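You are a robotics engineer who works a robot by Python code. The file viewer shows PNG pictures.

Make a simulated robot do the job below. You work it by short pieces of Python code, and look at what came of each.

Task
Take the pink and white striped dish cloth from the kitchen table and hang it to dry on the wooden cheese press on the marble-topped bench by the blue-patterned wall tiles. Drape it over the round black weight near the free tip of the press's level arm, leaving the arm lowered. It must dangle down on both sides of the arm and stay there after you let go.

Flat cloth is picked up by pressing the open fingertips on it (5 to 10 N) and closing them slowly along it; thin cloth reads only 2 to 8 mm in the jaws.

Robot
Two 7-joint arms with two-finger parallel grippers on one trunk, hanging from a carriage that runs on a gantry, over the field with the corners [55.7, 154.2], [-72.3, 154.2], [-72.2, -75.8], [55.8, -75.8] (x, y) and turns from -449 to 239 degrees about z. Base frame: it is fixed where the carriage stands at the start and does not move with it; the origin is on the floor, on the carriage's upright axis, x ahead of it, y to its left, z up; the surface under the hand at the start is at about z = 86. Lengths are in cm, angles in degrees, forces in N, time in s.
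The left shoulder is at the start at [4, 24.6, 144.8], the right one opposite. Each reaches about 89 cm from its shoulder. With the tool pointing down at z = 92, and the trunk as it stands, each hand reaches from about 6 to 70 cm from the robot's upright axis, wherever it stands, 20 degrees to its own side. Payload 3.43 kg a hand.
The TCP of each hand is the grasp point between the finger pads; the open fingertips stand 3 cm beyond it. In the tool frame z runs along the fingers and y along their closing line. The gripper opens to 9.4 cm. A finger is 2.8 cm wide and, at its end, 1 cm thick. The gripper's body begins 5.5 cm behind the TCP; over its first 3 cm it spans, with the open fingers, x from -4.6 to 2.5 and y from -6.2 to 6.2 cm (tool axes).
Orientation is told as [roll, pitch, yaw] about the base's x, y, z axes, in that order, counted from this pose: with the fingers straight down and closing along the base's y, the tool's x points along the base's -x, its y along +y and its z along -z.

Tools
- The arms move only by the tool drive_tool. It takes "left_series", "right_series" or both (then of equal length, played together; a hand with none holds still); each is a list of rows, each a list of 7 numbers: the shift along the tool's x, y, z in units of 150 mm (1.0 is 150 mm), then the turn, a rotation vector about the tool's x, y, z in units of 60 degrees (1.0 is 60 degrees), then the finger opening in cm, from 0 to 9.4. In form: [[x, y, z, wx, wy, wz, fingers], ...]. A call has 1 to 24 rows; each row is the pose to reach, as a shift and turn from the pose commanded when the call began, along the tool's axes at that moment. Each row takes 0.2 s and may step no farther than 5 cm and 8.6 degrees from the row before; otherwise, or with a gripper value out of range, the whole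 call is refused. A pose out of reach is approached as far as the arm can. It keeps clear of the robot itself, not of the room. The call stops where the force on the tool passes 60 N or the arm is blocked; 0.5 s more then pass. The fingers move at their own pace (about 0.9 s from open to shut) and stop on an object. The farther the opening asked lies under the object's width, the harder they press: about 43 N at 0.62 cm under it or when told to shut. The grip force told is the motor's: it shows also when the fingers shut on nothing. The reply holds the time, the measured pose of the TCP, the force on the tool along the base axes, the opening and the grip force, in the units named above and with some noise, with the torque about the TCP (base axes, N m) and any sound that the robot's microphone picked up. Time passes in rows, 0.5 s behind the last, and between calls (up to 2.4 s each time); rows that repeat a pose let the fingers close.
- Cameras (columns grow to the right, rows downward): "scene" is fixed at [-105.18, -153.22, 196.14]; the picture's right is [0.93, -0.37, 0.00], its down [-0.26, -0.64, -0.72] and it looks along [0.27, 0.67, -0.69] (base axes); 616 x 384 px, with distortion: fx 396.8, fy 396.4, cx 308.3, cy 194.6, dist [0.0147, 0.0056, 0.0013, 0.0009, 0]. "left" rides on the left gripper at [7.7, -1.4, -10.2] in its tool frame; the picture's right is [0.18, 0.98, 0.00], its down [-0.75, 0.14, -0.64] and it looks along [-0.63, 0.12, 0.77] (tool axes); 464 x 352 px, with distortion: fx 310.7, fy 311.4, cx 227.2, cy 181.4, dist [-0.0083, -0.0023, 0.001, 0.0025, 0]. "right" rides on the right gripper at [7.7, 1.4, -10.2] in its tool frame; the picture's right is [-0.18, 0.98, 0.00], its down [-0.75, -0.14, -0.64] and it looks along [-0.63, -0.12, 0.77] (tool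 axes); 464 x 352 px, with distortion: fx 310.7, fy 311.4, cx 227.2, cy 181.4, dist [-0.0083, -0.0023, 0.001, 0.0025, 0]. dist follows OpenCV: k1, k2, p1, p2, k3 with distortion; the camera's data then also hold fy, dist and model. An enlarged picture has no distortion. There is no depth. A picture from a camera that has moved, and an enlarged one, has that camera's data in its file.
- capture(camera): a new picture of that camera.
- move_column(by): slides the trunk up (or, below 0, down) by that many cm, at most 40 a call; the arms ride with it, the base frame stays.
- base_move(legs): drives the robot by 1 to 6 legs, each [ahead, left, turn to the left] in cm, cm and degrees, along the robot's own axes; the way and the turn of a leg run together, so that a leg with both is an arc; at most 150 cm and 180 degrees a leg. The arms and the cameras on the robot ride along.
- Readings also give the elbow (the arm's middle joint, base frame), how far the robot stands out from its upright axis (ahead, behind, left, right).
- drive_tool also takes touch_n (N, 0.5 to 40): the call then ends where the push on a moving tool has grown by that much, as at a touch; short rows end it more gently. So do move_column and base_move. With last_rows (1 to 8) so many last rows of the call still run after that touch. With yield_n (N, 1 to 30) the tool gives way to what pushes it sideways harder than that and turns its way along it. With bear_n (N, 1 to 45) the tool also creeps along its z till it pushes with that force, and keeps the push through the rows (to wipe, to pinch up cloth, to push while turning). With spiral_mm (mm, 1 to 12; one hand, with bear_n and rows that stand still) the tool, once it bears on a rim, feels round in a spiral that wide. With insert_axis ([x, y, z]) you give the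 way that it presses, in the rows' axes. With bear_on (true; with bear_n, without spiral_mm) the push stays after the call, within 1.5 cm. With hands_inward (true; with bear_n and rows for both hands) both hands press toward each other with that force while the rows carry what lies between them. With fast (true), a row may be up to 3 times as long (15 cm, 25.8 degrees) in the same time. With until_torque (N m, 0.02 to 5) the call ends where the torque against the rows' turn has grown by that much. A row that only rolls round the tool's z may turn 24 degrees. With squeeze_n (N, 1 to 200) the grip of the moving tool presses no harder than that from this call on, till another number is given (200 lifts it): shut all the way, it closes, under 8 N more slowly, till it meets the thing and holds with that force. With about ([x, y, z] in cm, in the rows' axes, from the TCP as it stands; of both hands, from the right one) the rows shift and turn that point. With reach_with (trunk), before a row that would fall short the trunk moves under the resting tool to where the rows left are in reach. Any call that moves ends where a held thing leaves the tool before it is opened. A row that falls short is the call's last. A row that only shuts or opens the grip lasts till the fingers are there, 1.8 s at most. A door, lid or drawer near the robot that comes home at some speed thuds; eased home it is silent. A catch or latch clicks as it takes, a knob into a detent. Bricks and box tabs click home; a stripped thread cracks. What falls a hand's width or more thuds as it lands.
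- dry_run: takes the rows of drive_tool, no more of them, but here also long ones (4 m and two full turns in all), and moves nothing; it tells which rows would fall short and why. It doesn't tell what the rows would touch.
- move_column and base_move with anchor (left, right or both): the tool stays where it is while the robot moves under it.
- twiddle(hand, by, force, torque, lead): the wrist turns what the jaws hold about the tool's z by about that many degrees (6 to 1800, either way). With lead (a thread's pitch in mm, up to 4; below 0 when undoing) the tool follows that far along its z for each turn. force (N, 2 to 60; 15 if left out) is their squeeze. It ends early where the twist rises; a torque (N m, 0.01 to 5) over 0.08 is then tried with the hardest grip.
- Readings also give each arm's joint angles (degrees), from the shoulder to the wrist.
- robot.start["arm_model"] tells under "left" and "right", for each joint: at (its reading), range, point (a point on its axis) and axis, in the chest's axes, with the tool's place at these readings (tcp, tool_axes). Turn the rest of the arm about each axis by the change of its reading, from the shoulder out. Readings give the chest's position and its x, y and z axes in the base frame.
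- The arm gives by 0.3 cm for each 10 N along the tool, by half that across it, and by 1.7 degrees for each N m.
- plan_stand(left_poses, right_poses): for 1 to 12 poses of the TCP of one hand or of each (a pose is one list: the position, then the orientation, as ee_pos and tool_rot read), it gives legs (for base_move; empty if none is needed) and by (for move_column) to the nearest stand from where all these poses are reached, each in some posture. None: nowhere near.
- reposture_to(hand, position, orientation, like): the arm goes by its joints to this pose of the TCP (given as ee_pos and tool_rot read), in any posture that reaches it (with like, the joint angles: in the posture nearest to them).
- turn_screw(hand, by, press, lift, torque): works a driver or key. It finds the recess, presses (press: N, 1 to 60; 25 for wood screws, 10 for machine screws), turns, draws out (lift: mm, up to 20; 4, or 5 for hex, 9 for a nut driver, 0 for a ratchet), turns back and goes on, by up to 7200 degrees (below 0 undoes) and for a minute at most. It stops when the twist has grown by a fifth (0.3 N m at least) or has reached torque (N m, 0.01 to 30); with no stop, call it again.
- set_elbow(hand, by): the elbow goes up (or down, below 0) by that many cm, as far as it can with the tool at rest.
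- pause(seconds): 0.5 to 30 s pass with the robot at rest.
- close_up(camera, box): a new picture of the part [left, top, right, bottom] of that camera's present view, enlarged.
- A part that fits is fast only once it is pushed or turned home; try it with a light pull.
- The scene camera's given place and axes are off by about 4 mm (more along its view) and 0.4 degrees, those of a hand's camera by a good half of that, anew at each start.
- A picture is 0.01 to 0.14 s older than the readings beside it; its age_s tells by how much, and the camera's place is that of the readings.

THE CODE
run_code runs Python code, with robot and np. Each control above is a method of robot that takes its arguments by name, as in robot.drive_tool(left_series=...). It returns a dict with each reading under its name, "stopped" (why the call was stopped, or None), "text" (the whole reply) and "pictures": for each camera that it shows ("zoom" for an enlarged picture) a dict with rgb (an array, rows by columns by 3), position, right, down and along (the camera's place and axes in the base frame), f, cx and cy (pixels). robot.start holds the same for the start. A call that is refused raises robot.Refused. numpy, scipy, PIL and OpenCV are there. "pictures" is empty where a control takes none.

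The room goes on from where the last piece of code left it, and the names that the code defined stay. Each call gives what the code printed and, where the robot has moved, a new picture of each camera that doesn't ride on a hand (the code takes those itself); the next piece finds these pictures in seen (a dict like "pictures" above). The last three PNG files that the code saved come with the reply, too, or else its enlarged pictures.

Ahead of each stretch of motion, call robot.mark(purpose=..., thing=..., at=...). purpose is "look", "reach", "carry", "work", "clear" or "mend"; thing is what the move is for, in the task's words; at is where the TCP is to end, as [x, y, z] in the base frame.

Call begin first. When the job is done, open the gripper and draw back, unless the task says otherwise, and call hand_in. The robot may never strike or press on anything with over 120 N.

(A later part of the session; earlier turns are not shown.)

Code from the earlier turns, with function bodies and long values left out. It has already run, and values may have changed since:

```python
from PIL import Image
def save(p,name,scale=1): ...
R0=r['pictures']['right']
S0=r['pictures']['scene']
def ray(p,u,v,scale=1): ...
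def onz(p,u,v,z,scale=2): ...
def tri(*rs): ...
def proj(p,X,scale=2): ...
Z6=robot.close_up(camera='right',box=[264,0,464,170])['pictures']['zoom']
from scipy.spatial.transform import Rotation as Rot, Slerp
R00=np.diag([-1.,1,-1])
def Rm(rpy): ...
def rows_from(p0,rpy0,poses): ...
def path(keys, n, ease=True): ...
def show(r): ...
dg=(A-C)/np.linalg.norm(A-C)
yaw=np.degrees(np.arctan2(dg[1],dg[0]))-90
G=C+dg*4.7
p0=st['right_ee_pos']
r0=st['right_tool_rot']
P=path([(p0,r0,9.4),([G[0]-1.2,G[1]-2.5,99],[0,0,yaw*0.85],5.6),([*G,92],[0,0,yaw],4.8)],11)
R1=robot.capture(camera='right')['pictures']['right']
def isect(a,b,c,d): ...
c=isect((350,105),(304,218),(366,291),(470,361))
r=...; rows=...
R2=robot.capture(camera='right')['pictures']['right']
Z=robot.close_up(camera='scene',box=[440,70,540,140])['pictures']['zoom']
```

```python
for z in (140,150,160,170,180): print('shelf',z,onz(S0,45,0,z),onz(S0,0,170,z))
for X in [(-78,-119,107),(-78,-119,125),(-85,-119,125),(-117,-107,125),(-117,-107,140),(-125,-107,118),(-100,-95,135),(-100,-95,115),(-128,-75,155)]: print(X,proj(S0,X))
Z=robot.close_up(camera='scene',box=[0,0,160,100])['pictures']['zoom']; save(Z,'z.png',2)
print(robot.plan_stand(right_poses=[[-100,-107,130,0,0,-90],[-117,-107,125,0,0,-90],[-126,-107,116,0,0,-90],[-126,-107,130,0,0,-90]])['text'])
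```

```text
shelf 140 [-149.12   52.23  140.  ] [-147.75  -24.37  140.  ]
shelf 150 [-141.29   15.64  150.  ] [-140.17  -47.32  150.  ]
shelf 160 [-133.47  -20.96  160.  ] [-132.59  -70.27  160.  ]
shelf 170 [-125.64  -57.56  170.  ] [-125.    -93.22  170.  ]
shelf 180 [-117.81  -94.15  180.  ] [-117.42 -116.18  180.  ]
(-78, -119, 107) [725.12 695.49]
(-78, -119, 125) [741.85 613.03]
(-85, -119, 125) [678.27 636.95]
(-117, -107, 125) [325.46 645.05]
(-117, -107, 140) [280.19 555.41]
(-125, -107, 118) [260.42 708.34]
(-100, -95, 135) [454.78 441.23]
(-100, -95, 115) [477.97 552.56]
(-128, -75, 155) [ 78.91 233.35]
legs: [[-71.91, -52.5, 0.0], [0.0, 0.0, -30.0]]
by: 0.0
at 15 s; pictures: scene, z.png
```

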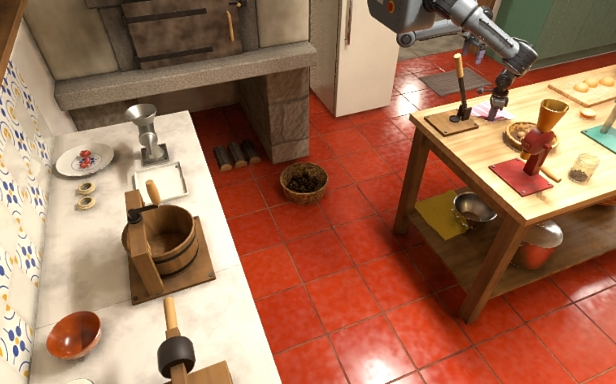

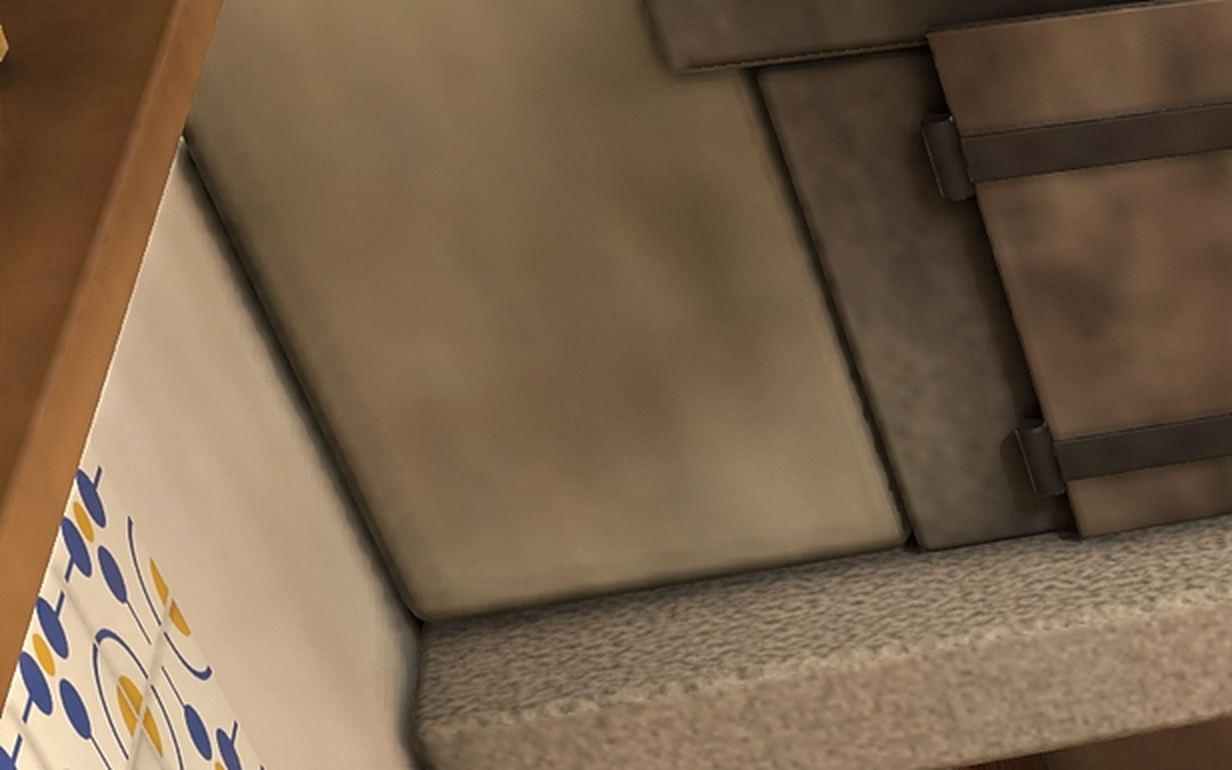

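```python
p0=[41.65,-29.65,89.1]; r0=[0,0,yaw]
P=path([(p0,r0,0),([42.2,-29,94],[0,0,yaw],0),([44.5,-27,107],[0,0,yaw+5],0),([44,-33,115],[0,0,-15],0),([41,-45,119],[0,0,5],0)],20)
rows=rows_from(p0,r0,P)
d=robot.dry_run(right_series=rows)['text'];print(d)
if 'every row' in d:
    robot.mark(purpose='carry',thing='pink and white striped dish cloth',at=[41,-45,119])
    r=robot.drive_tool(right_series=rows); show(r)
    R3=robot.capture(camera='right')['pictures']['right']; save(R3,'r3.png',2)
    Z7=robot.close_up(camera='scene',box=[460,30,600,150])['pictures']['zoom']; save(Z7,'z.png',2)
```

```text
every row is in reach
stopped None
t 19.2
right_ee_pos [40.7, -44.96, 118.56]
right_tool_rot [0.0, 0.1, 5.0]
right_wrist_force [0.1, 1.0, -0.1]
right_opening 0.28
right_gripper_force 5.1
right_joint angles [116.7, 74.8, -120.8, 108.8, -83.2, 4.8, 117.4]
right_elbow [15.13, -56.67, 148.3]
left_ee_pos [46.34, -0.76, 107.45]
left_elbow [17.5, 17.84, 114.4]
robot x, y, heading [-0.11, -0.13, -0.1]
chest position [-0.08, -0.12, 144.81]
stands out [51.5, 9.4, 31.1, 64.1]
trunk travel left (down, up) [-60.2, 17.9]
at 20 s; pictures: scene, r3.png, z.png
```

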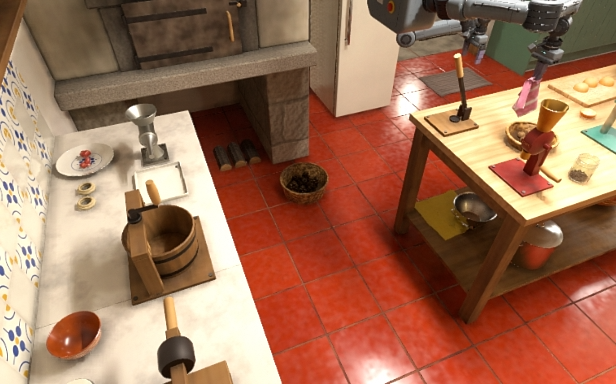

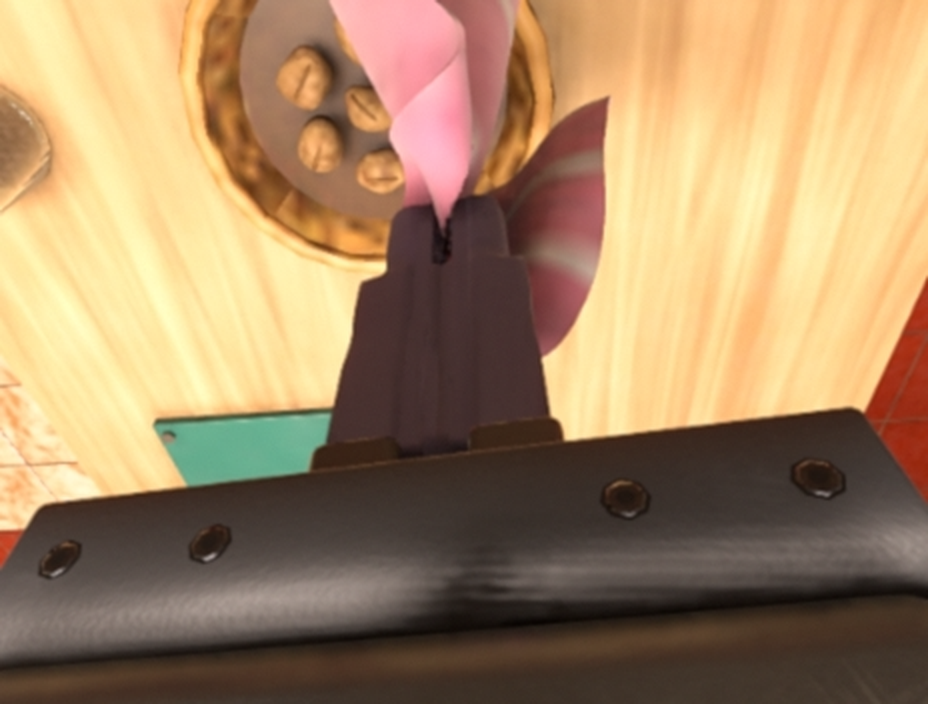

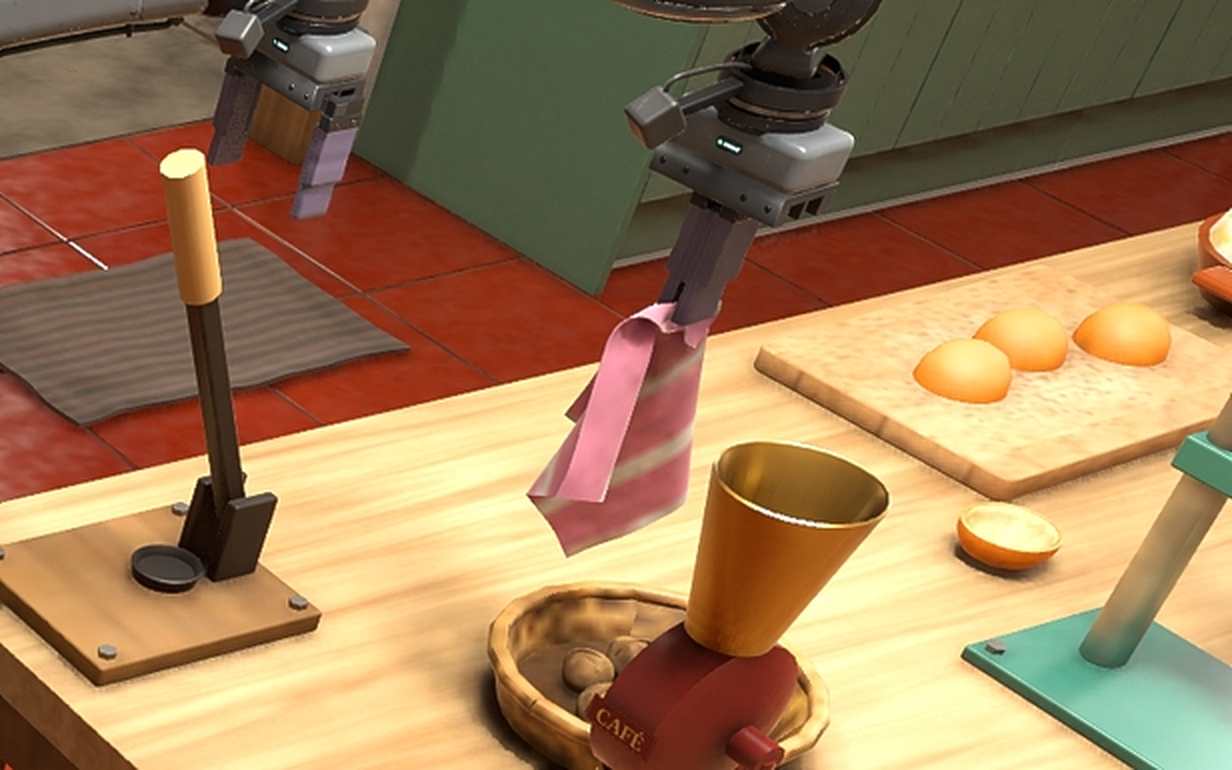

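```python
def arc_leg(s,e):
    th=np.radians(e[2]-s[2]); ch=np.array(e[:2],float)-np.array(s[:2],float)
    a=-np.radians(s[2])-th/2
    v=np.array([[np.cos(a),-np.sin(a)],[np.sin(a),np.cos(a)]])@ch
    if abs(th)>1e-6: v*= (th/2)/np.sin(th/2)
    return [float(v[0]),float(v[1]),float(e[2]-s[2])]
def rz(h): h=np.radians(h); return np.array([[np.cos(h),-np.sin(h)],[np.sin(h),np.cos(h)]])
w1=(-54,-4,0); w2=(-57,-59,-91)
legs=[arc_leg((0,0,0),w1),arc_leg(w1,w2)]; print(legs)
end=np.array(w2[:2])+rz(w2[2])@np.array([40.8,-44.9]); print(end)
robot.mark(purpose='carry',thing='pink and white striped dish cloth',at=[float(end[0]),float(end[1]),134.5])
r=robot.move_column(by=16); print(r['stopped'],r['right_ee_pos'],r['right_opening'])
if not r['stopped']:
    r=robot.base_move(legs=legs); show(r)
R4=robot.capture(camera='right')['pictures']['right']; save(R4,'r4.png',2)
L4=robot.capture(camera='left')['pictures']['left']; save(L4,'l4.png',2)
S4=robot.capture(camera='scene')['pictures']['scene']; save(S4,'s4.png',2)
```

```text
[[-54.0, -4.0, 0.0], [41.33571170009026, -45.30350966521608, -91.0]]
[-102.61  -99.01]
None [40.69, -44.95, 134.53] 0.28
stopped stopped in leg 1: the robot was blocked (base on something outside, behind, 1.89 m up); the commanded pose is now the measured one
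t 30.6
right_ee_pos [11.33, -46.97, 134.78]
right_tool_rot [-0.1, 0.1, 5.0]
right_wrist_force [-0.6, -0.7, -0.2]
right_opening 0.28
right_gripper_force 5.2
right_joint angles [117.6, 74.6, -122.0, 109.0, -82.8, 4.9, 117.6]
right_elbow [-14.26, -58.82, 164.67]
left_ee_pos [16.84, -2.79, 123.3]
left_elbow [-11.34, 16.34, 130.65]
robot x, y, heading [-29.49, -1.97, 0.3]
chest position [-29.54, -2.16, 160.96]
stands out [51.3, 9.4, 31.0, 64.1]
trunk travel left (down, up) [-76.2, 1.9]
at 31 s; pictures: scene, r4.png, l4.png, s4.png
```

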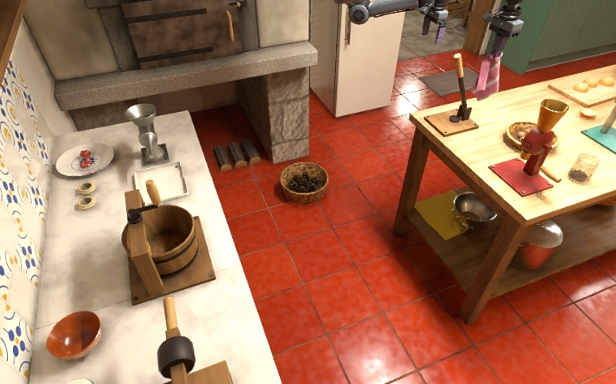

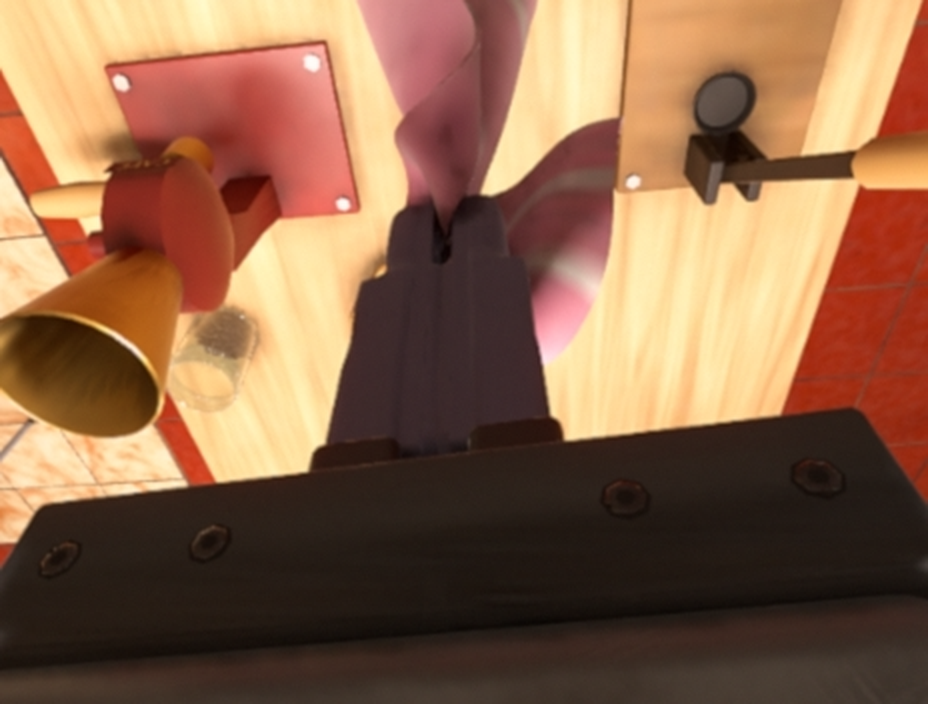

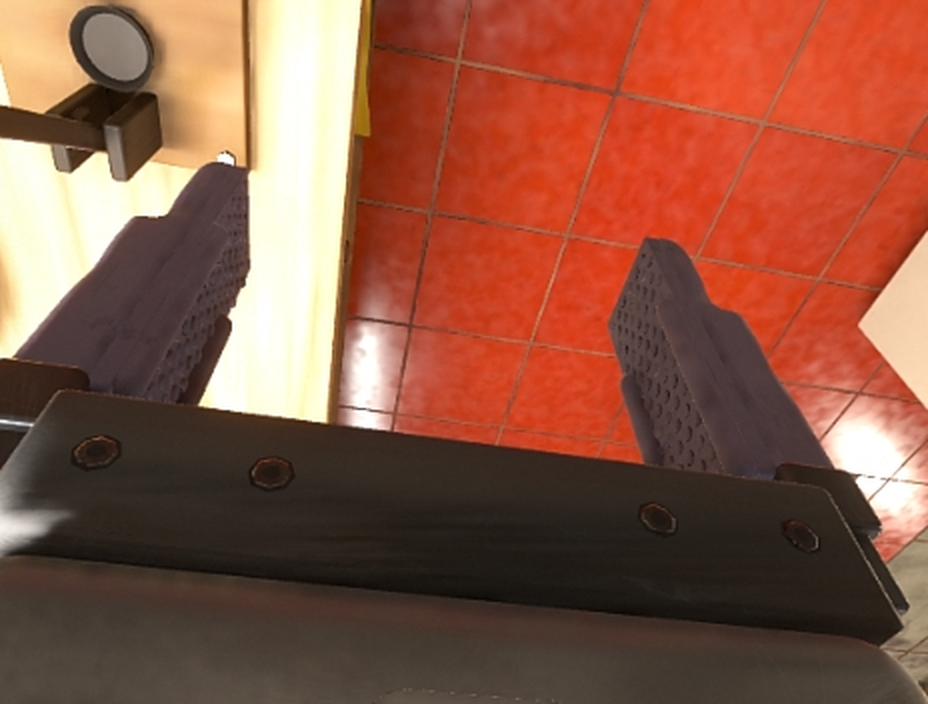

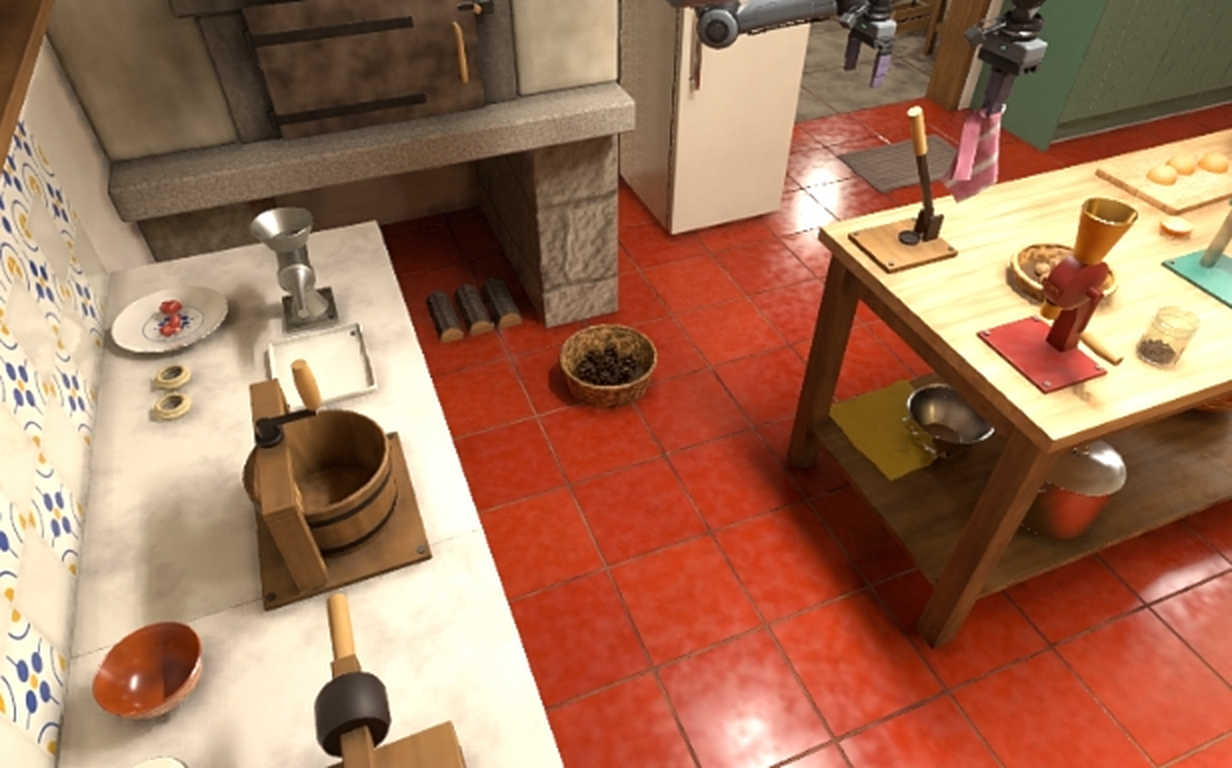

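```python
print(r['text'])
for uv in [(745,752),(820,175),(1160,570)]:
    o,d=ray(S0,*uv,2);X=onz(S0,*uv,0);d2=d*[1,1,-1]
    print(uv,X,[X+d2*z/d2[2] for z in (150,190,230)])
Z=robot.close_up(camera='scene',box=[200,0,460,110])['pictures']['zoom']; save(Z,'z.png',2)
Z=robot.close_up(camera='scene',box=[440,180,580,275])['pictures']['zoom']; save(Z,'zb.png',2)
```

```text
t: 30.6
left_ee_pos: [16.84, -2.79, 123.3]
left_tool_rot: [0.0, -0.1, 0.0]
left_wrist_force: [-0.4, -0.4, -0.5]
left_torque: [0.0, -0.03, 0.01]
left_opening: 9.41
left_gripper_force: 0.1
left_joint angles: [20.9, -7.1, -35.7, 92.8, 15.8, -114.7, 21.3]
left_elbow: [-11.34, 16.34, 130.65]
right_ee_pos: [11.33, -46.97, 134.78]
right_tool_rot: [-0.1, 0.1, 5.0]
right_wrist_force: [-0.6, -0.7, -0.2]
right_torque: [0.07, 0.0, -0.01]
right_opening: 0.28
right_gripper_force: 5.2
right_joint angles: [117.6, 74.6, -122.0, 109.0, -82.8, 4.9, 117.6]
right_elbow: [-14.26, -58.82, 164.67]
trunk travel left (down, up): [-76.2, 1.9]
robot x, y, heading: [-29.49, -1.97, 0.3]
stands out: [51.3, 9.4, 31.0, 64.1]
chest position: [-29.54, -2.16, 160.96]
chest axes: [[1.0, 0.0, 0.0], [0.0, 1.0, 0.0], [0.0, 0.0, 1.0]]
stops so far: 1
stopped in leg 1: the robot was blocked (base on something outside, behind, 1.89 m up); the commanded pose is now the measured one
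(745, 752) [-47.44 -92.13   0.  ] [array([ -3.29, -45.41, 150.  ]), array([  8.49, -32.95, 190.  ]), array([ 20.26, -20.49, 230.  ])]
(820, 175) [121.87 141.85   0.  ] [array([295.51, 367.5 , 150.  ]), array([341.81, 427.68, 190.  ]), array([388.12, 487.85, 230.  ])]
(1160, 570) [ 87.39 -90.55  -0.  ] [array([234.65, -42.62, 150.  ]), array([273.92, -29.84, 190.  ]), array([313.2 , -17.06, 230.  ])]
at 34 s; pictures: z.png, zb.png
```

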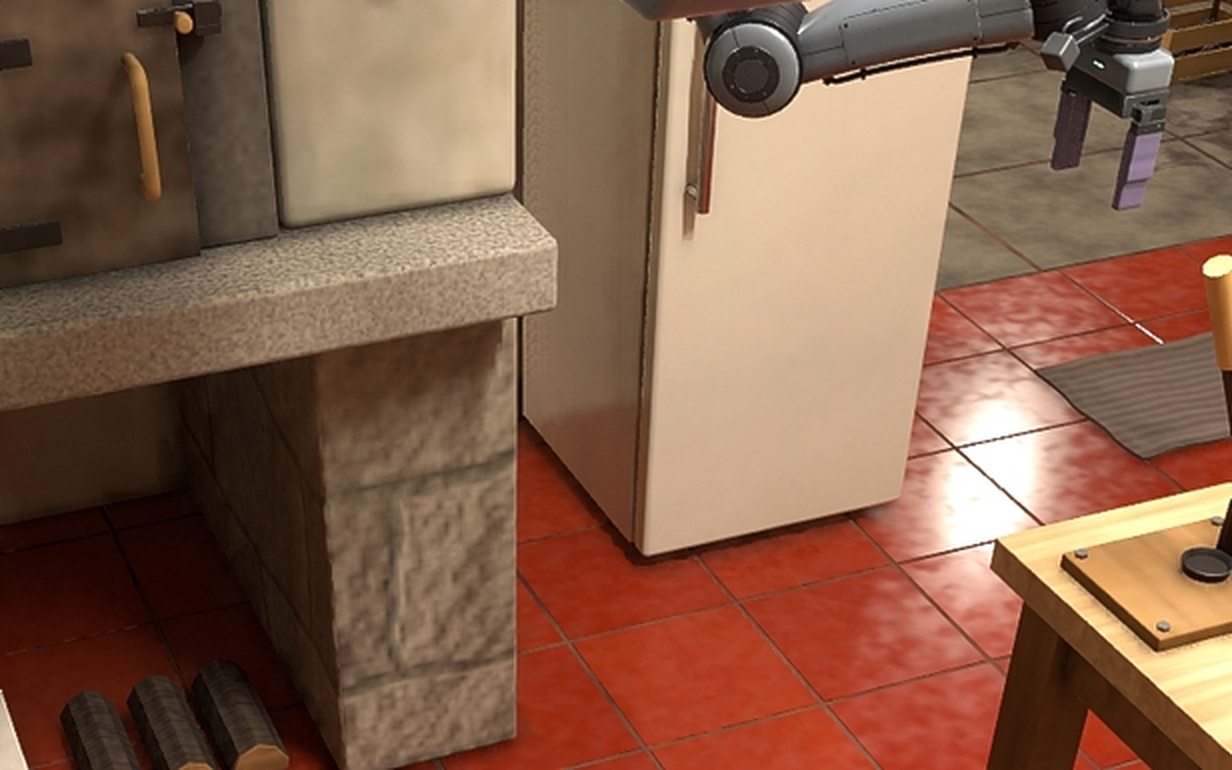

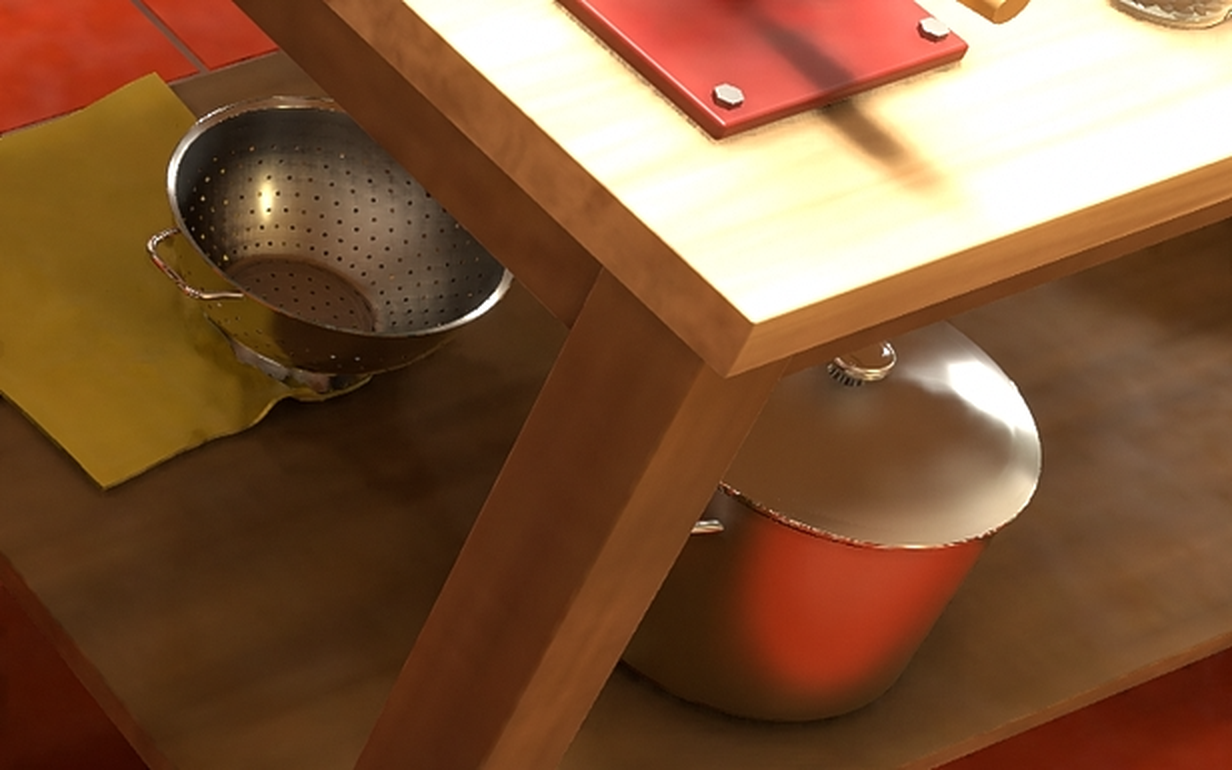

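```python
AM=robot.start['arm_model']
def fk(side,q,chest=np.zeros(3),axes=np.eye(3)):
    m=AM[side];R=np.eye(3);t=np.zeros(3);pts=[]
    for i in range(7):
        p=np.array(m['point'][i]);a=np.array(m['axis'][i]);a=a/np.linalg.norm(a)
        pts.append(R@p+t)
        Ri=Rot.from_rotvec(a*np.radians(q[i]-m['at'][i])).as_matrix()
        t=t+R@(p-Ri@p);R=R@Ri
    Cc=np.array(axes).T
    return Cc@(R@np.array(m['tcp'])+t)+chest, Cc@R@np.array(m['tool_axes']).T, [Cc@p+chest for p in pts]
def rpy_of(R): return Rot.from_matrix(R@R00).as_euler('xyz',degrees=True)
ch=np.array(r['chest position']);q0=np.array(r['left_joint angles'])
print(fk('left',q0,ch)[0],rpy_of(fk('left',q0,ch)[1]),fk('right',r['right_joint angles'],ch)[0])
def camL(p,R):
    return dict(position=p+R@[7.7,-1.4,-10.2],right=R@[0.184,0.983,0],down=R@[-0.754,0.141,-0.642],along=R@[-0.631,0.118,0.767],f=310.7,fy=311.4,cx=227.2,cy=181.4)
from scipy.optimize import minimize
T=np.array([-50,-42,192.])
def cost(q):
    p,R,pts=fk('left',q,ch);c=camL(p,R)
    d=T-c['position'];d/=np.linalg.norm(d)
    v=R@np.array([-0.46,0.09,0.883])
    return 3000*(1-d@v)+np.sum(((q-q0)*[1.5,1.5,1.2,1.2,0.7,0.5,0.4])**2)/1000+max(0,138-p[2])**2*0.2+max(0,-5-p[0])**2*0.2
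bd=[(a+4,b-4) for a,b in AM['left']['range']]
rng=np.random.default_rng(0);sols=[]
for k in range(25):
    s=minimize(cost,np.clip(q0+rng.normal(0,1,7)*[15,15,15,15,50,90,90],[b[0] for b in bd],[b[1] for b in bd]),bounds=bd)
    if not any(np.abs(s.x-o.x).max()<10 for o in sols): sols.append(s)
sols.sort(key=lambda s:s.fun)
for s in sols[:5]:
    p,R,pts=fk('left',s.x,ch);c=camL(p,R)
    print(round(s.fun,1),s.x.round(),p,rpy_of(R),'cam',c['position'],'elb',pts[3],'wr',pts[5])
    print('   ',[proj(c,X).round() for X in [(-42,-2,189),(-42,-30,189),(-42,-75,189),(-70,-60,189),(-50,-40,230),(-50,-40,165)]])
```

```text
[ 16.81  -2.79 123.47] [ 0.04 -0.02 -0.08] [ 11.3  -47.05 134.77]
9.2 [ 32.  -5. -45. 112. -46.  26. -37.] [ -5.27 -21.69 163.61] [120.96   4.43 147.26] cam [  5.94 -19.36 157.78] elb [ -5.88  17.52 133.64] wr [  4.17  -8.4  153.86]
    [array([629., 608.]), array([508., 313.]), array([345., -84.]), array([338., 188.]), array([700., 197.]), array([207., 305.])]
17.0 [ 37.  -1. -39. 105. -63.  72. 167.] [ -5.56  -8.01 163.46] [-127.86    3.51  -83.46] cam [  2.38   0.95 158.79] elb [ -3.38  19.66 135.3 ] wr [  9.26  -5.6  151.82]
    [array([ 522., -226.]), array([452., 173.]), array([404., 445.]), array([534., 287.]), array([249.,  86.]), array([666., 342.])]
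65.9 [ 109.  -19.  110.    6.   16. -111.  162.] [ 27.   -11.79 183.89] [104.61  23.5  145.98] cam [ 39.48  -8.73 183.36] elb [  6.02  14.21 170.6 ] wr [ 38.87   2.38 179.49]
    [array([537., 525.]), array([465., 323.]), array([367.,  48.]), array([416., 217.]), array([697., 191.]), array([293., 328.])]
70.3 [ 113.  -19.  111.    6.   -2. -111. -168.] [ 25.24 -11.66 187.84] [ 95.57  13.71 142.4 ] cam [ 37.72  -8.63 187.35] elb [  5.3   14.2  172.71] wr [ 37.11   3.07 186.05]
    [array([464., 541.]), array([440., 323.]), array([408.,  27.]), array([425., 207.]), array([704., 245.]), array([271., 288.])]
328.1 [ -62.  -19. -102.  140.   80. -111. -135.] [-39.38 -20.65 161.23] [179.71 -76.7   52.3 ] cam [-35.46 -13.37 151.39] elb [-53.24   8.54 146.96] wr [-28.    -6.08 156.87]
    [array([ -7., 960.]), array([440., 503.]), array([719., 217.]), array([428., 132.]), array([394., 540.]), array([533.,  40.])]
at 34 s; pictures: none, as the robot has not moved
```

```python
TP=[(-42,-2,189),(-42,-30,189),(-35,-75,189),(-70,-70,189),(-50,-40,215),(-50,-40,170)]
def pin(c,X):
    d=np.array(X,float)-c['position'];z=max(d@c['along'],5)
    return 2*np.array([227+311*(d@c['right'])/z,181+311*(d@c['down'])/z])
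def cost2(q):
    p,R,pts=fk('left',q,ch);c=camL(p,R);e=0
    for X in TP:
        u,v=pin(c,X);e+=max(0,30-u)**2+max(0,u-900)**2+max(0,20-v)**2+max(0,v-(370+0.11*u))**2
    return np.sqrt(e+100)*0.2+np.sum(((q-q0)*[1.5,1.5,1.2,1.2,0.7,0.5,0.4])**2)/1000+max(0,135-p[2])**2*0.2+max(0,5-p[0])**2*0.2+max(0,p[2]-162)**2*0.2
sols=[]
for k in range(30):
    s=minimize(cost2,np.clip(q0+[0,0,0,0,-30,140,0]+rng.normal(0,1,7)*[10,10,10,10,40,40,90],[b[0] for b in bd],[b[1] for b in bd]),bounds=bd)
    if not any(np.abs(s.x-o.x).max()<10 for o in sols): sols.append(s)
sols.sort(key=lambda s:s.fun)
for s in sols[:4]:
    p,R,pts=fk('left',s.x,ch);c=camL(p,R)
    print(round(s.fun,1),s.x.round(),p,rpy_of(R),'cam',c['position'],'elb',pts[3],'wr',pts[5])
    print('   ',[pin(c,X).round() for X in TP])
    print('   way',[fk('left',q0+(s.x-q0)*t,ch)[0].round() for t in np.linspace(0,1,7)])
```

```text
11.5 [ 32.   4. -40. 106. -37.  38. -74.] [  4.72 -15.98 161.82] [ 137.87   31.12 -177.84] cam [ 15.48  -9.77 158.52] elb [ -5.68  22.71 133.34] wr [ 11.52  -2.98 149.75]
    [array([900., 469.]), array([621., 311.]), array([327., 114.]), array([423., 287.]), array([673., 171.]), array([450., 420.])]
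   way [array([ 17.,  -3., 123.]), array([ 25.,  -6., 128.]), array([ 30., -11., 135.]), array([ 29., -16., 144.]), array([ 23., -19., 153.]), array([ 14., -20., 159.]), array([  5., -16., 162.])]
11.6 [ 29.   5. -43. 104. -23.  56. -50.] [  4.81 -11.59 162.08] [149.24  18.14 167.36] cam [ 15.71  -9.93 155.47] elb [ -7.24  23.41 132.3 ] wr [ 11.89  -3.23 146.56]
    [array([575., 434.]), array([361., 288.]), array([30., 22.]), array([141., 247.]), array([411., 166.]), array([174., 389.])]
   way [array([ 17.,  -3., 123.]), array([ 26.,  -6., 127.]), array([ 30., -11., 135.]), array([ 29., -16., 145.]), array([ 23., -18., 154.]), array([ 14., -17., 160.]), array([  5., -12., 162.])]
14.7 [ 31.  12. -45.  89.  26.  81. -88.] [ 14.82   1.19 157.3 ] [-163.71   20.87 -102.66] cam [ 21.23  10.55 151.26] elb [ -6.34  27.54 133.34] wr [ 21.45   6.35 140.26]
    [array([900., 107.]), array([677., 279.]), array([459., 421.]), array([624., 413.]), array([610., 189.]), array([712., 449.])]
   way [array([ 17.,  -3., 123.]), array([ 27.,  -4., 126.]), array([ 35.,  -5., 134.]), array([ 37.,  -5., 144.]), array([ 33.,  -4., 153.]), array([ 25.,  -2., 158.]), array([ 15.,   1., 157.])]
15.0 [ 38.  15. -39.  92. -80.  49.  22.] [  4.39  -8.21 145.8 ] [156.75 -73.73  73.43] cam [  9.12  -1.93 135.63] elb [ -3.18  29.07 136.19] wr [ 16.35   5.71 140.9 ]
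    [array([ 30., 375.]), array([260., 235.]), array([535., 111.]), array([349.,  30.]), array([308., 298.]), array([255.,  19.])]
   way [array([ 17.,  -3., 123.]), array([ 26.,  -5., 126.]), array([ 30., -11., 131.]), array([ 27., -16., 136.]), array([ 20., -18., 139.]), array([ 11., -16., 142.]), array([  4.,  -8., 146.])]
at 34 s; pictures: none, as the robot has not moved
```

```python
q1=np.array([30,5,-42,103,-28,48,-58.])
p,R,_=fk('left',q1,ch);c=camL(p,R);print(p,[pin(c,X).round() for X in TP])
n=24;t=np.arange(1,n+1)/n;t=0.7*t+0.3*(3*t**2-2*t**3)
P=[]
for tt in t:
    pp,RR,_=fk('left',q0+(q1-q0)*tt,ch);P.append((pp,rpy_of(RR),9.4))
rows=rows_from(r['left_ee_pos'],r['left_tool_rot'],P)
print(max(np.degrees(Rot.from_matrix(Rm(a[1]).T@Rm(b[1])).magnitude()) for a,b in zip(P,P[1:])))
d=robot.dry_run(left_series=rows)['text'];print(d)
if 'every row' in d:
    robot.mark(purpose='look',thing='overhead obstacle on the way to the cheese press',at=[float(v) for v in p])
    r=robot.drive_tool(left_series=rows); print(r['text'])
    L5=robot.capture(camera='left')['pictures']['left']; save(L5,'l5.png',2)
    print({k:v for k,v in L5.items() if k!='rgb'})
```

```text
[  6.4  -14.15 160.96] [array([690., 493.]), array([473., 339.]), array([196., 109.]), array([275., 299.]), array([524., 221.]), array([299., 432.])]
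10.237492964948613
left hand would fall short: row 21 (row 21: the arm would meet the robot's body; short by 2.0 cm and 291.0 degrees; another posture of the arm reaches the last pose; with reach_with the robot looks for a place from which the rows are in reach)
at 34 s; pictures: scene
```

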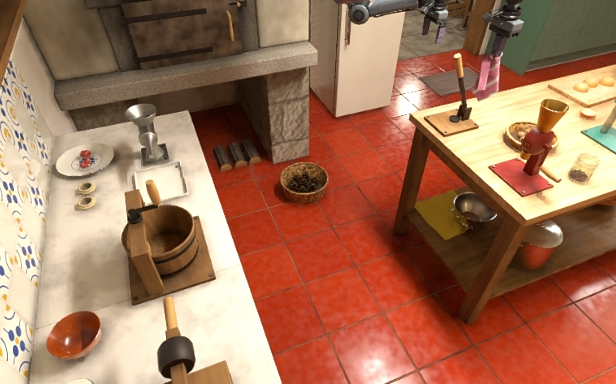

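```python
q1=np.array([29,5,-43,104,-25,55,-54.])
p,R,_=fk('left',q1,ch);c=camL(p,R);print(p,[pin(c,X).round() for X in TP])
robot.mark(purpose='look',thing='overhead obstacle on the way to the cheese press',at=[float(v) for v in p])
try:
    r=robot.reposture_to(hand='left',position=[float(v) for v in p],orientation=[float(v) for v in rpy_of(R)],like=[float(v) for v in q1]); print(r['text'])
    L5=robot.capture(camera='left')['pictures']['left']; save(L5,'l5.png',2)
    print({k:v for k,v in L5.items() if k!='rgb'})
except robot.Refused as e: print('refused',e)
```

```text
[  4.67 -12.27 161.77] [array([611., 434.]), array([393., 291.]), array([71., 41.]), array([179., 255.]), array([441., 168.]), array([213., 394.])]
t: 38.1
left_ee_pos: [4.69, -12.25, 161.71]
left_tool_rot: [148.2, 19.5, 169.6]
left_wrist_force: [0.3, 0.8, -0.4]
left_torque: [-0.01, 0.02, -0.04]
left_opening: 9.41
left_gripper_force: 0.1
left_joint angles: [28.9, 5.2, -43.0, 104.5, -24.5, 54.7, -53.4]
left_elbow: [-6.97, 23.12, 132.26]
right_ee_pos: [11.32, -46.98, 134.78]
right_tool_rot: [-0.1, 0.1, 5.0]
right_wrist_force: [-0.5, -0.2, 0.5]
right_torque: [-0.03, -0.02, -0.03]
right_opening: 0.28
right_gripper_force: 5.3
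right_joint angles: [117.6, 74.6, -121.9, 109.1, -82.8, 4.9, 117.6]
right_elbow: [-14.63, -58.75, 164.71]
trunk travel left (down, up): [-76.2, 1.9]
robot x, y, heading: [-29.49, -1.97, 0.3]
stands out: [48.0, 9.4, 32.8, 64.1]
chest position: [-29.54, -2.16, 160.92]
chest axes: [[1.0, 0.0, -0.0001], [0.0, 1.0, 0.0], [0.0001, 0.0, 1.0]]
stops so far: 1
{'position': array([ 15.61, -10.04, 155.59]), 'right': array([0.15, 0.82, 0.55]), 'down': array([-0.46,  0.55, -0.7 ]), 'along': array([-0.87, -0.15,  0.46]), 'f': 310.7, 'cx': 227.2, 'cy': 181.4, 'fy': 311.4, 'dist': array([-0.01, -0.  ,  0.  ,  0.  ,  0.  ]), 'model': 'radial', 'age_s': 0.12}
at 38 s; pictures: scene, l5.png
```

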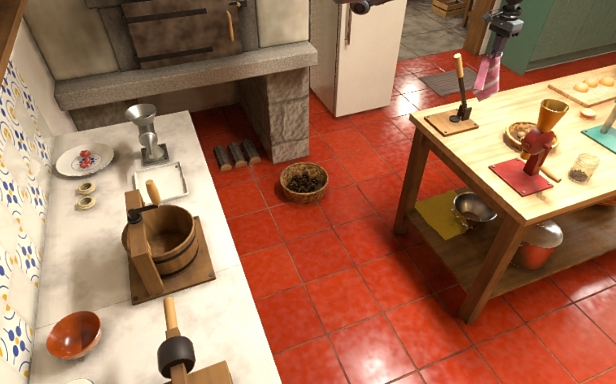

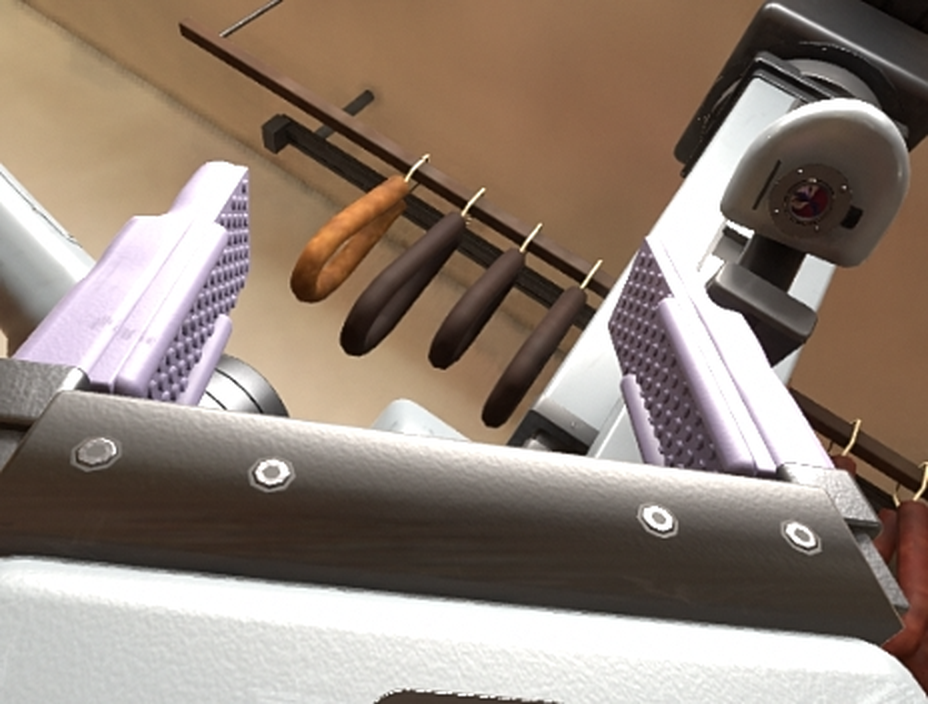

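```python
def onx(p,u,v,x,scale=2):
    o,d=ray(p,u,v,scale); return o+d*(x-o[0])/d[0]
for x in (-42,-45,-48,-52):
    print(x,'end',onx(L5,183,26,x),'mid',onx(L5,600,277,x),'far',onx(L5,900,468,x),'s1 bottom',onx(L5,305,300,x),'s2',onx(L5,350,353,x),'s4',onx(L5,490,425,x))
for x in (-85,-95,-105): print('rail end',onx(L5,275,132,x))
print('mast',[onx(L5,*uv,-29.5+4) for uv in [(755,75),(690,190),(540,400),(760,10),(680,150)]], 'head',onx(L5,810,200,-17))
Za=robot.close_up(camera='left',box=[60,0,260,150])['pictures']['zoom']; save(Za,'za.png',2)
Zb=robot.close_up(camera='left',box=[220,0,464,240])['pictures']['zoom']; save(Zb,'zb.png',2)
Image.open('l5.png').rotate(34,expand=True,resample=Image.BICUBIC).save('l5r.png')
```

```text
-42 end [-42.   -77.87 205.8 ] mid [-42.   -12.4  206.64] far [-42.    26.39 206.  ] s1 bottom [-42.   -36.88 182.32] s2 [-42.   -29.13 180.21] s4 [-42.   -12.99 182.41]
-45 end [-45.   -81.41 208.41] mid [-45.   -12.53 209.3 ] far [-45.    28.29 208.62] s1 bottom [-45.   -38.27 183.71] s2 [-45.   -30.13 181.49] s4 [-45.   -13.15 183.81]
-48 end [-48.   -84.94 211.03] mid [-48.   -12.65 211.96] far [-48.    30.19 211.25] s1 bottom [-48.   -39.67 185.1 ] s2 [-48.   -31.12 182.77] s4 [-48.   -13.3  185.21]
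-52 end [-52.   -89.65 214.51] mid [-52.   -12.81 215.5 ] far [-52.    32.72 214.75] s1 bottom [-52.   -41.54 186.96] s2 [-52.   -32.45 184.48] s4 [-52.   -13.5  187.07]
rail end [-85.   -89.86 231.46]
rail end [-95.  -97.8 239. ]
rail end [-105.   -105.73  246.54]
mast [array([-25.5 , -10.41, 229.2 ]), array([-25.5 ,  -9.42, 207.16]), array([-25.5 , -10.16, 178.76]), array([-25.5 , -14.36, 242.04]), array([-25.5 , -12.42, 211.54])] head [-17.    -1.34 202.49]
at 38 s; pictures: za.png, zb.png, l5r.png
```

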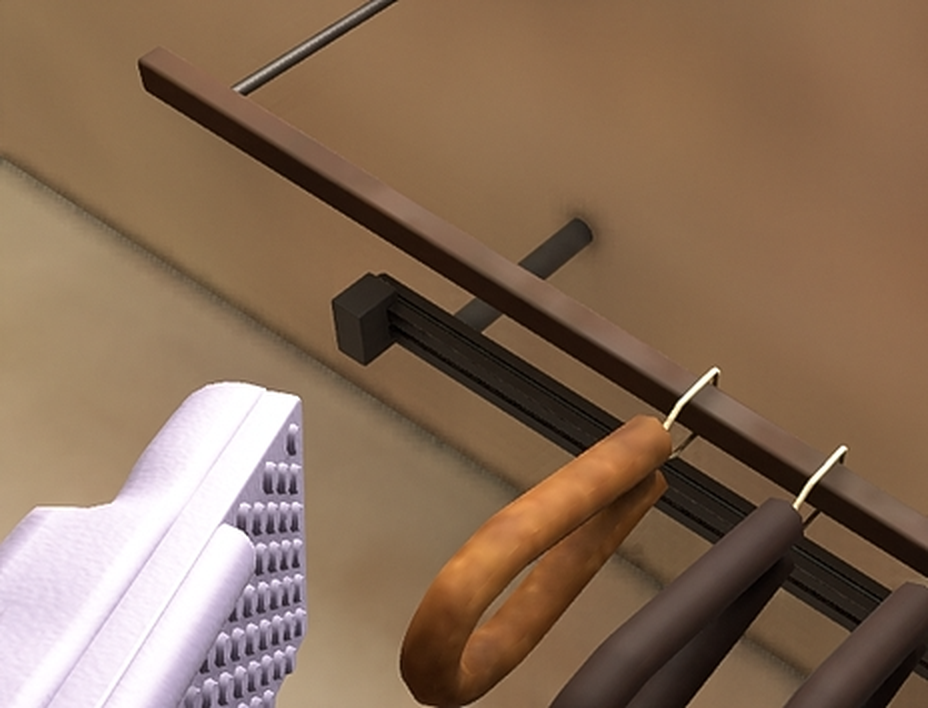

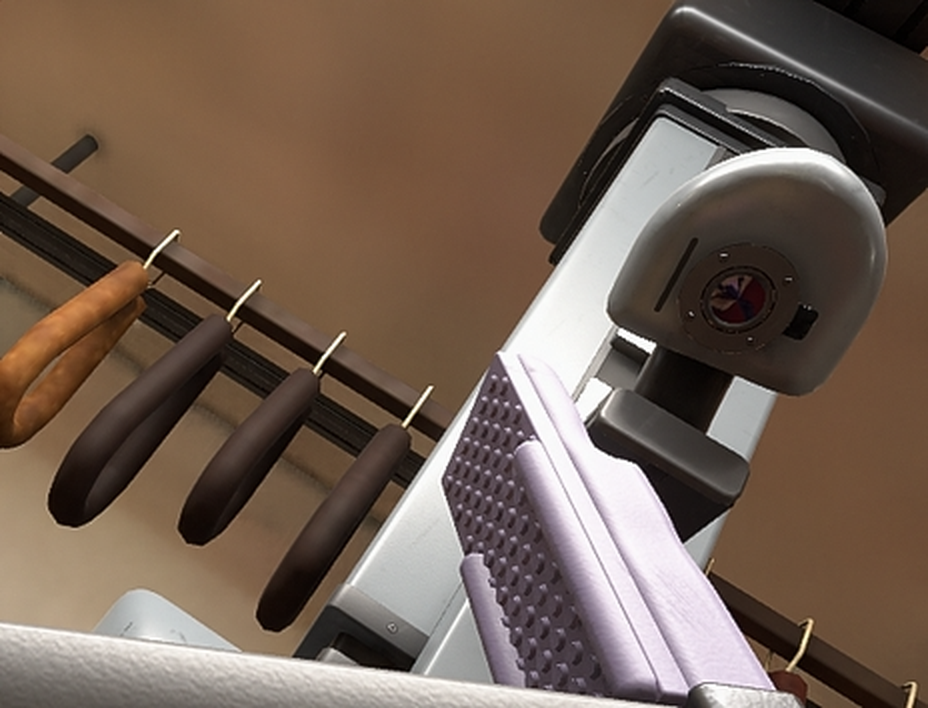

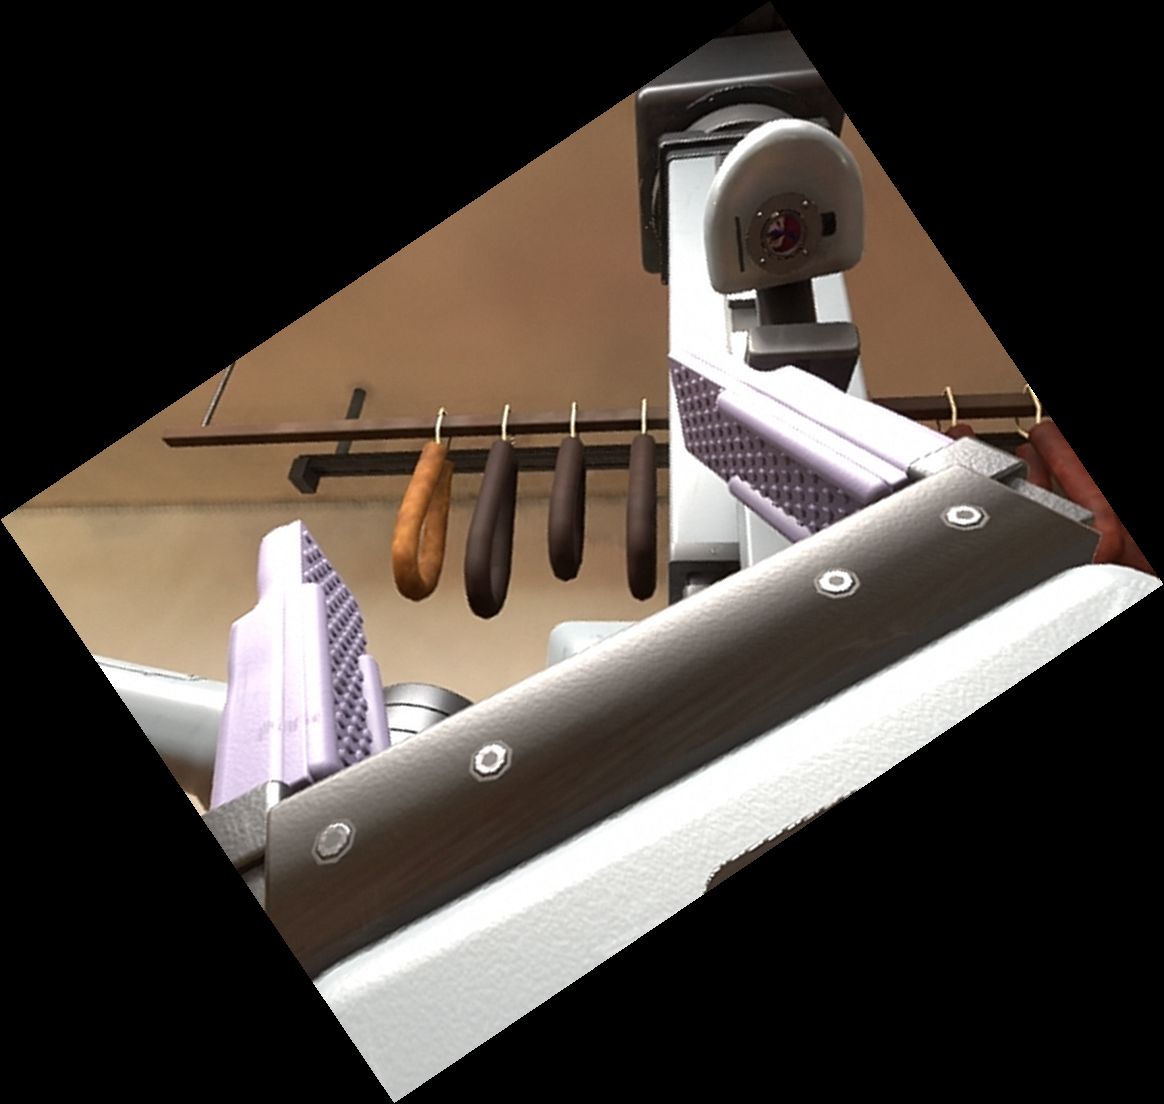

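```python
from scipy.optimize import least_squares
def axes_of(h): return Rot.from_euler('z',h,degrees=True).as_matrix().T
def ik(side,p,R,chest,h,qs,w=0.003):
    lo=np.array([a for a,b in AM[side]['range']])+1;hi=np.array([b for a,b in AM[side]['range']])-1
    qs=np.clip(qs,lo+0.1,hi-0.1)
    def f(q):
        pp,RR,_=fk(side,q,np.array(chest,float),axes_of(h))
        return np.r_[pp-p,Rot.from_matrix(RR.T@R).as_rotvec()*20,(q-qs)*w]
    s=least_squares(f,qs,bounds=(lo,hi));return s.x,np.linalg.norm(s.fun[:6])
qr=np.array(r['right_joint angles'])
for tilt in (20,25,30,35):
  for pit in (0,-15):
    q=qr.copy()
    for tip,tl in [((-85,-108,128),0),((-100,-107,128),0.3),((-112,-107,126),0.6),((-119,-107,121),0.85),((-124.5,-107,114),1)]:
        R=Rm([-tilt*tl,pit*tl,-90]);p=np.array(tip)-3*R[:,2]
        q,e=ik('right',p,R,(-28,-75.3,139),-85,q)
    print(tilt,pit,R[:,2],q.round(),round(e,2),fk('right',q,np.array((-28,-75.3,139)),axes_of(-85))[2][3])
s0=(-29.5,-2.05,0.1);w1=(-24,-38,-42);w2=(-28,-75.3,-85)
def sim(s,leg,n=6):
    out=[];x=np.array(s[:2],float);h=s[2];N=n*20
    for i in range(N):
        x=x+rz(h+leg[2]/N/2)@np.array(leg[:2])/N;h+=leg[2]/N
        if (i+1)%20==0: out.append((x.copy(),h))
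    return out
for a,b in ((s0,w1),(w1,w2)):
    lg=arc_leg(a,b);print(lg)
    for x,h in sim(a,lg): print(x.round(),round(h),'hand',(x+rz(h)@[40.8,-44.9]).round(),'Lelb',(x+rz(h)@[22.5,25.3]).round(),'Relb',(x+rz(h)@[15,-56.6]).round())
for X in [(-28,-125,125),(-36,-112,145),(-70,-120,135),(-70,-120,160),(0,-100,110)]: print(X,proj(S0,X))
```

```text
20 0 [-0.34 -0.   -0.94] [  89.   70. -146.    3.  -55.   42.   53.] 2.15 [-82.16 -97.28 136.28]
20 -15 [-0.34 -0.24 -0.91] [  97.   76. -146.    7.  -47.   46.   59.] 0.03 [-83.67 -94.23 137.53]
25 0 [-0.42 -0.   -0.91] [  89.   69. -146.    3.  -54.   39.   55.] 0.84 [-81.95 -97.64 136.12]
25 -15 [-0.42 -0.23 -0.88] [ 112.   85. -118.   19.  -61.    6.   35.] 0.0 [-85.06 -90.13 139.77]
30 0 [-0.5  -0.   -0.87] [ 101.   74. -132.   12.  -60.   13.   43.] 0.02 [-82.93 -95.97 139.06]
30 -15 [-0.5  -0.22 -0.84] [ 92.  78. -86.   3. -60.  -2.  21.] 1.24 [-83.77 -94.05 139.54]
35 0 [-0.57 -0.   -0.82] [  91.   72. -105.    3.  -61.   -2.   30.] 0.96 [-82.08 -97.64 138.41]
35 -15 [-0.57 -0.21 -0.79] [ 90.  77. -87.   3. -58.  -2.  24.] 2.59 [-83.54 -94.62 139.14]
[18.40162516618741, -32.32929551285834, -42.1]
[-27.  -8.] -7 hand [  8. -57.] Lelb [-1. 15.] Relb [-19. -66.]
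[-25. -13.] -14 hand [  4. -67.] Lelb [3. 6.] Relb [-24. -72.]
[-23. -20.] -21 hand [ -1. -76.] Lelb [ 7. -4.] Relb [-30. -78.]
[-23. -26.] -28 hand [ -8. -84.] Lelb [  9. -14.] Relb [-36. -83.]
[-23. -32.] -35 hand [-15. -92.] Lelb [ 10. -24.] Relb [-43. -87.]
[-24. -38.] -42 hand [-24. -99.] Lelb [ 10. -34.] Relb [-51. -90.]
[32.35013369018701, -20.70542599539673, -43.0]
[-23. -44.] -49 hand [ -30. -104.] Lelb [ 11. -45.] Relb [-56. -93.]
[-22. -51.] -56 hand [ -37. -109.] Lelb [ 11. -55.] Relb [-61. -94.]
[-22. -57.] -64 hand [ -44. -114.] Lelb [ 10. -66.] Relb [-66. -96.]
[-24. -63.] -71 hand [ -52. -117.] Lelb [  8. -76.] Relb [-72. -96.]
[-25. -69.] -78 hand [ -61. -119.] Lelb [  4. -86.] Relb [-78. -96.]
[-28. -75.] -85 hand [ -69. -120.] Lelb [ -1. -96.] Relb [-83. -95.]
(-28, -125, 125) [1168.21  509.66]
(-36, -112, 145) [1095.26  317.15]
(-70, -120, 135) [834.8 536.7]
(-70, -120, 160) [901.18 328.81]
(0, -100, 110) [1120.52  395.2 ]
at 38 s; pictures: none, as the robot has not moved
```

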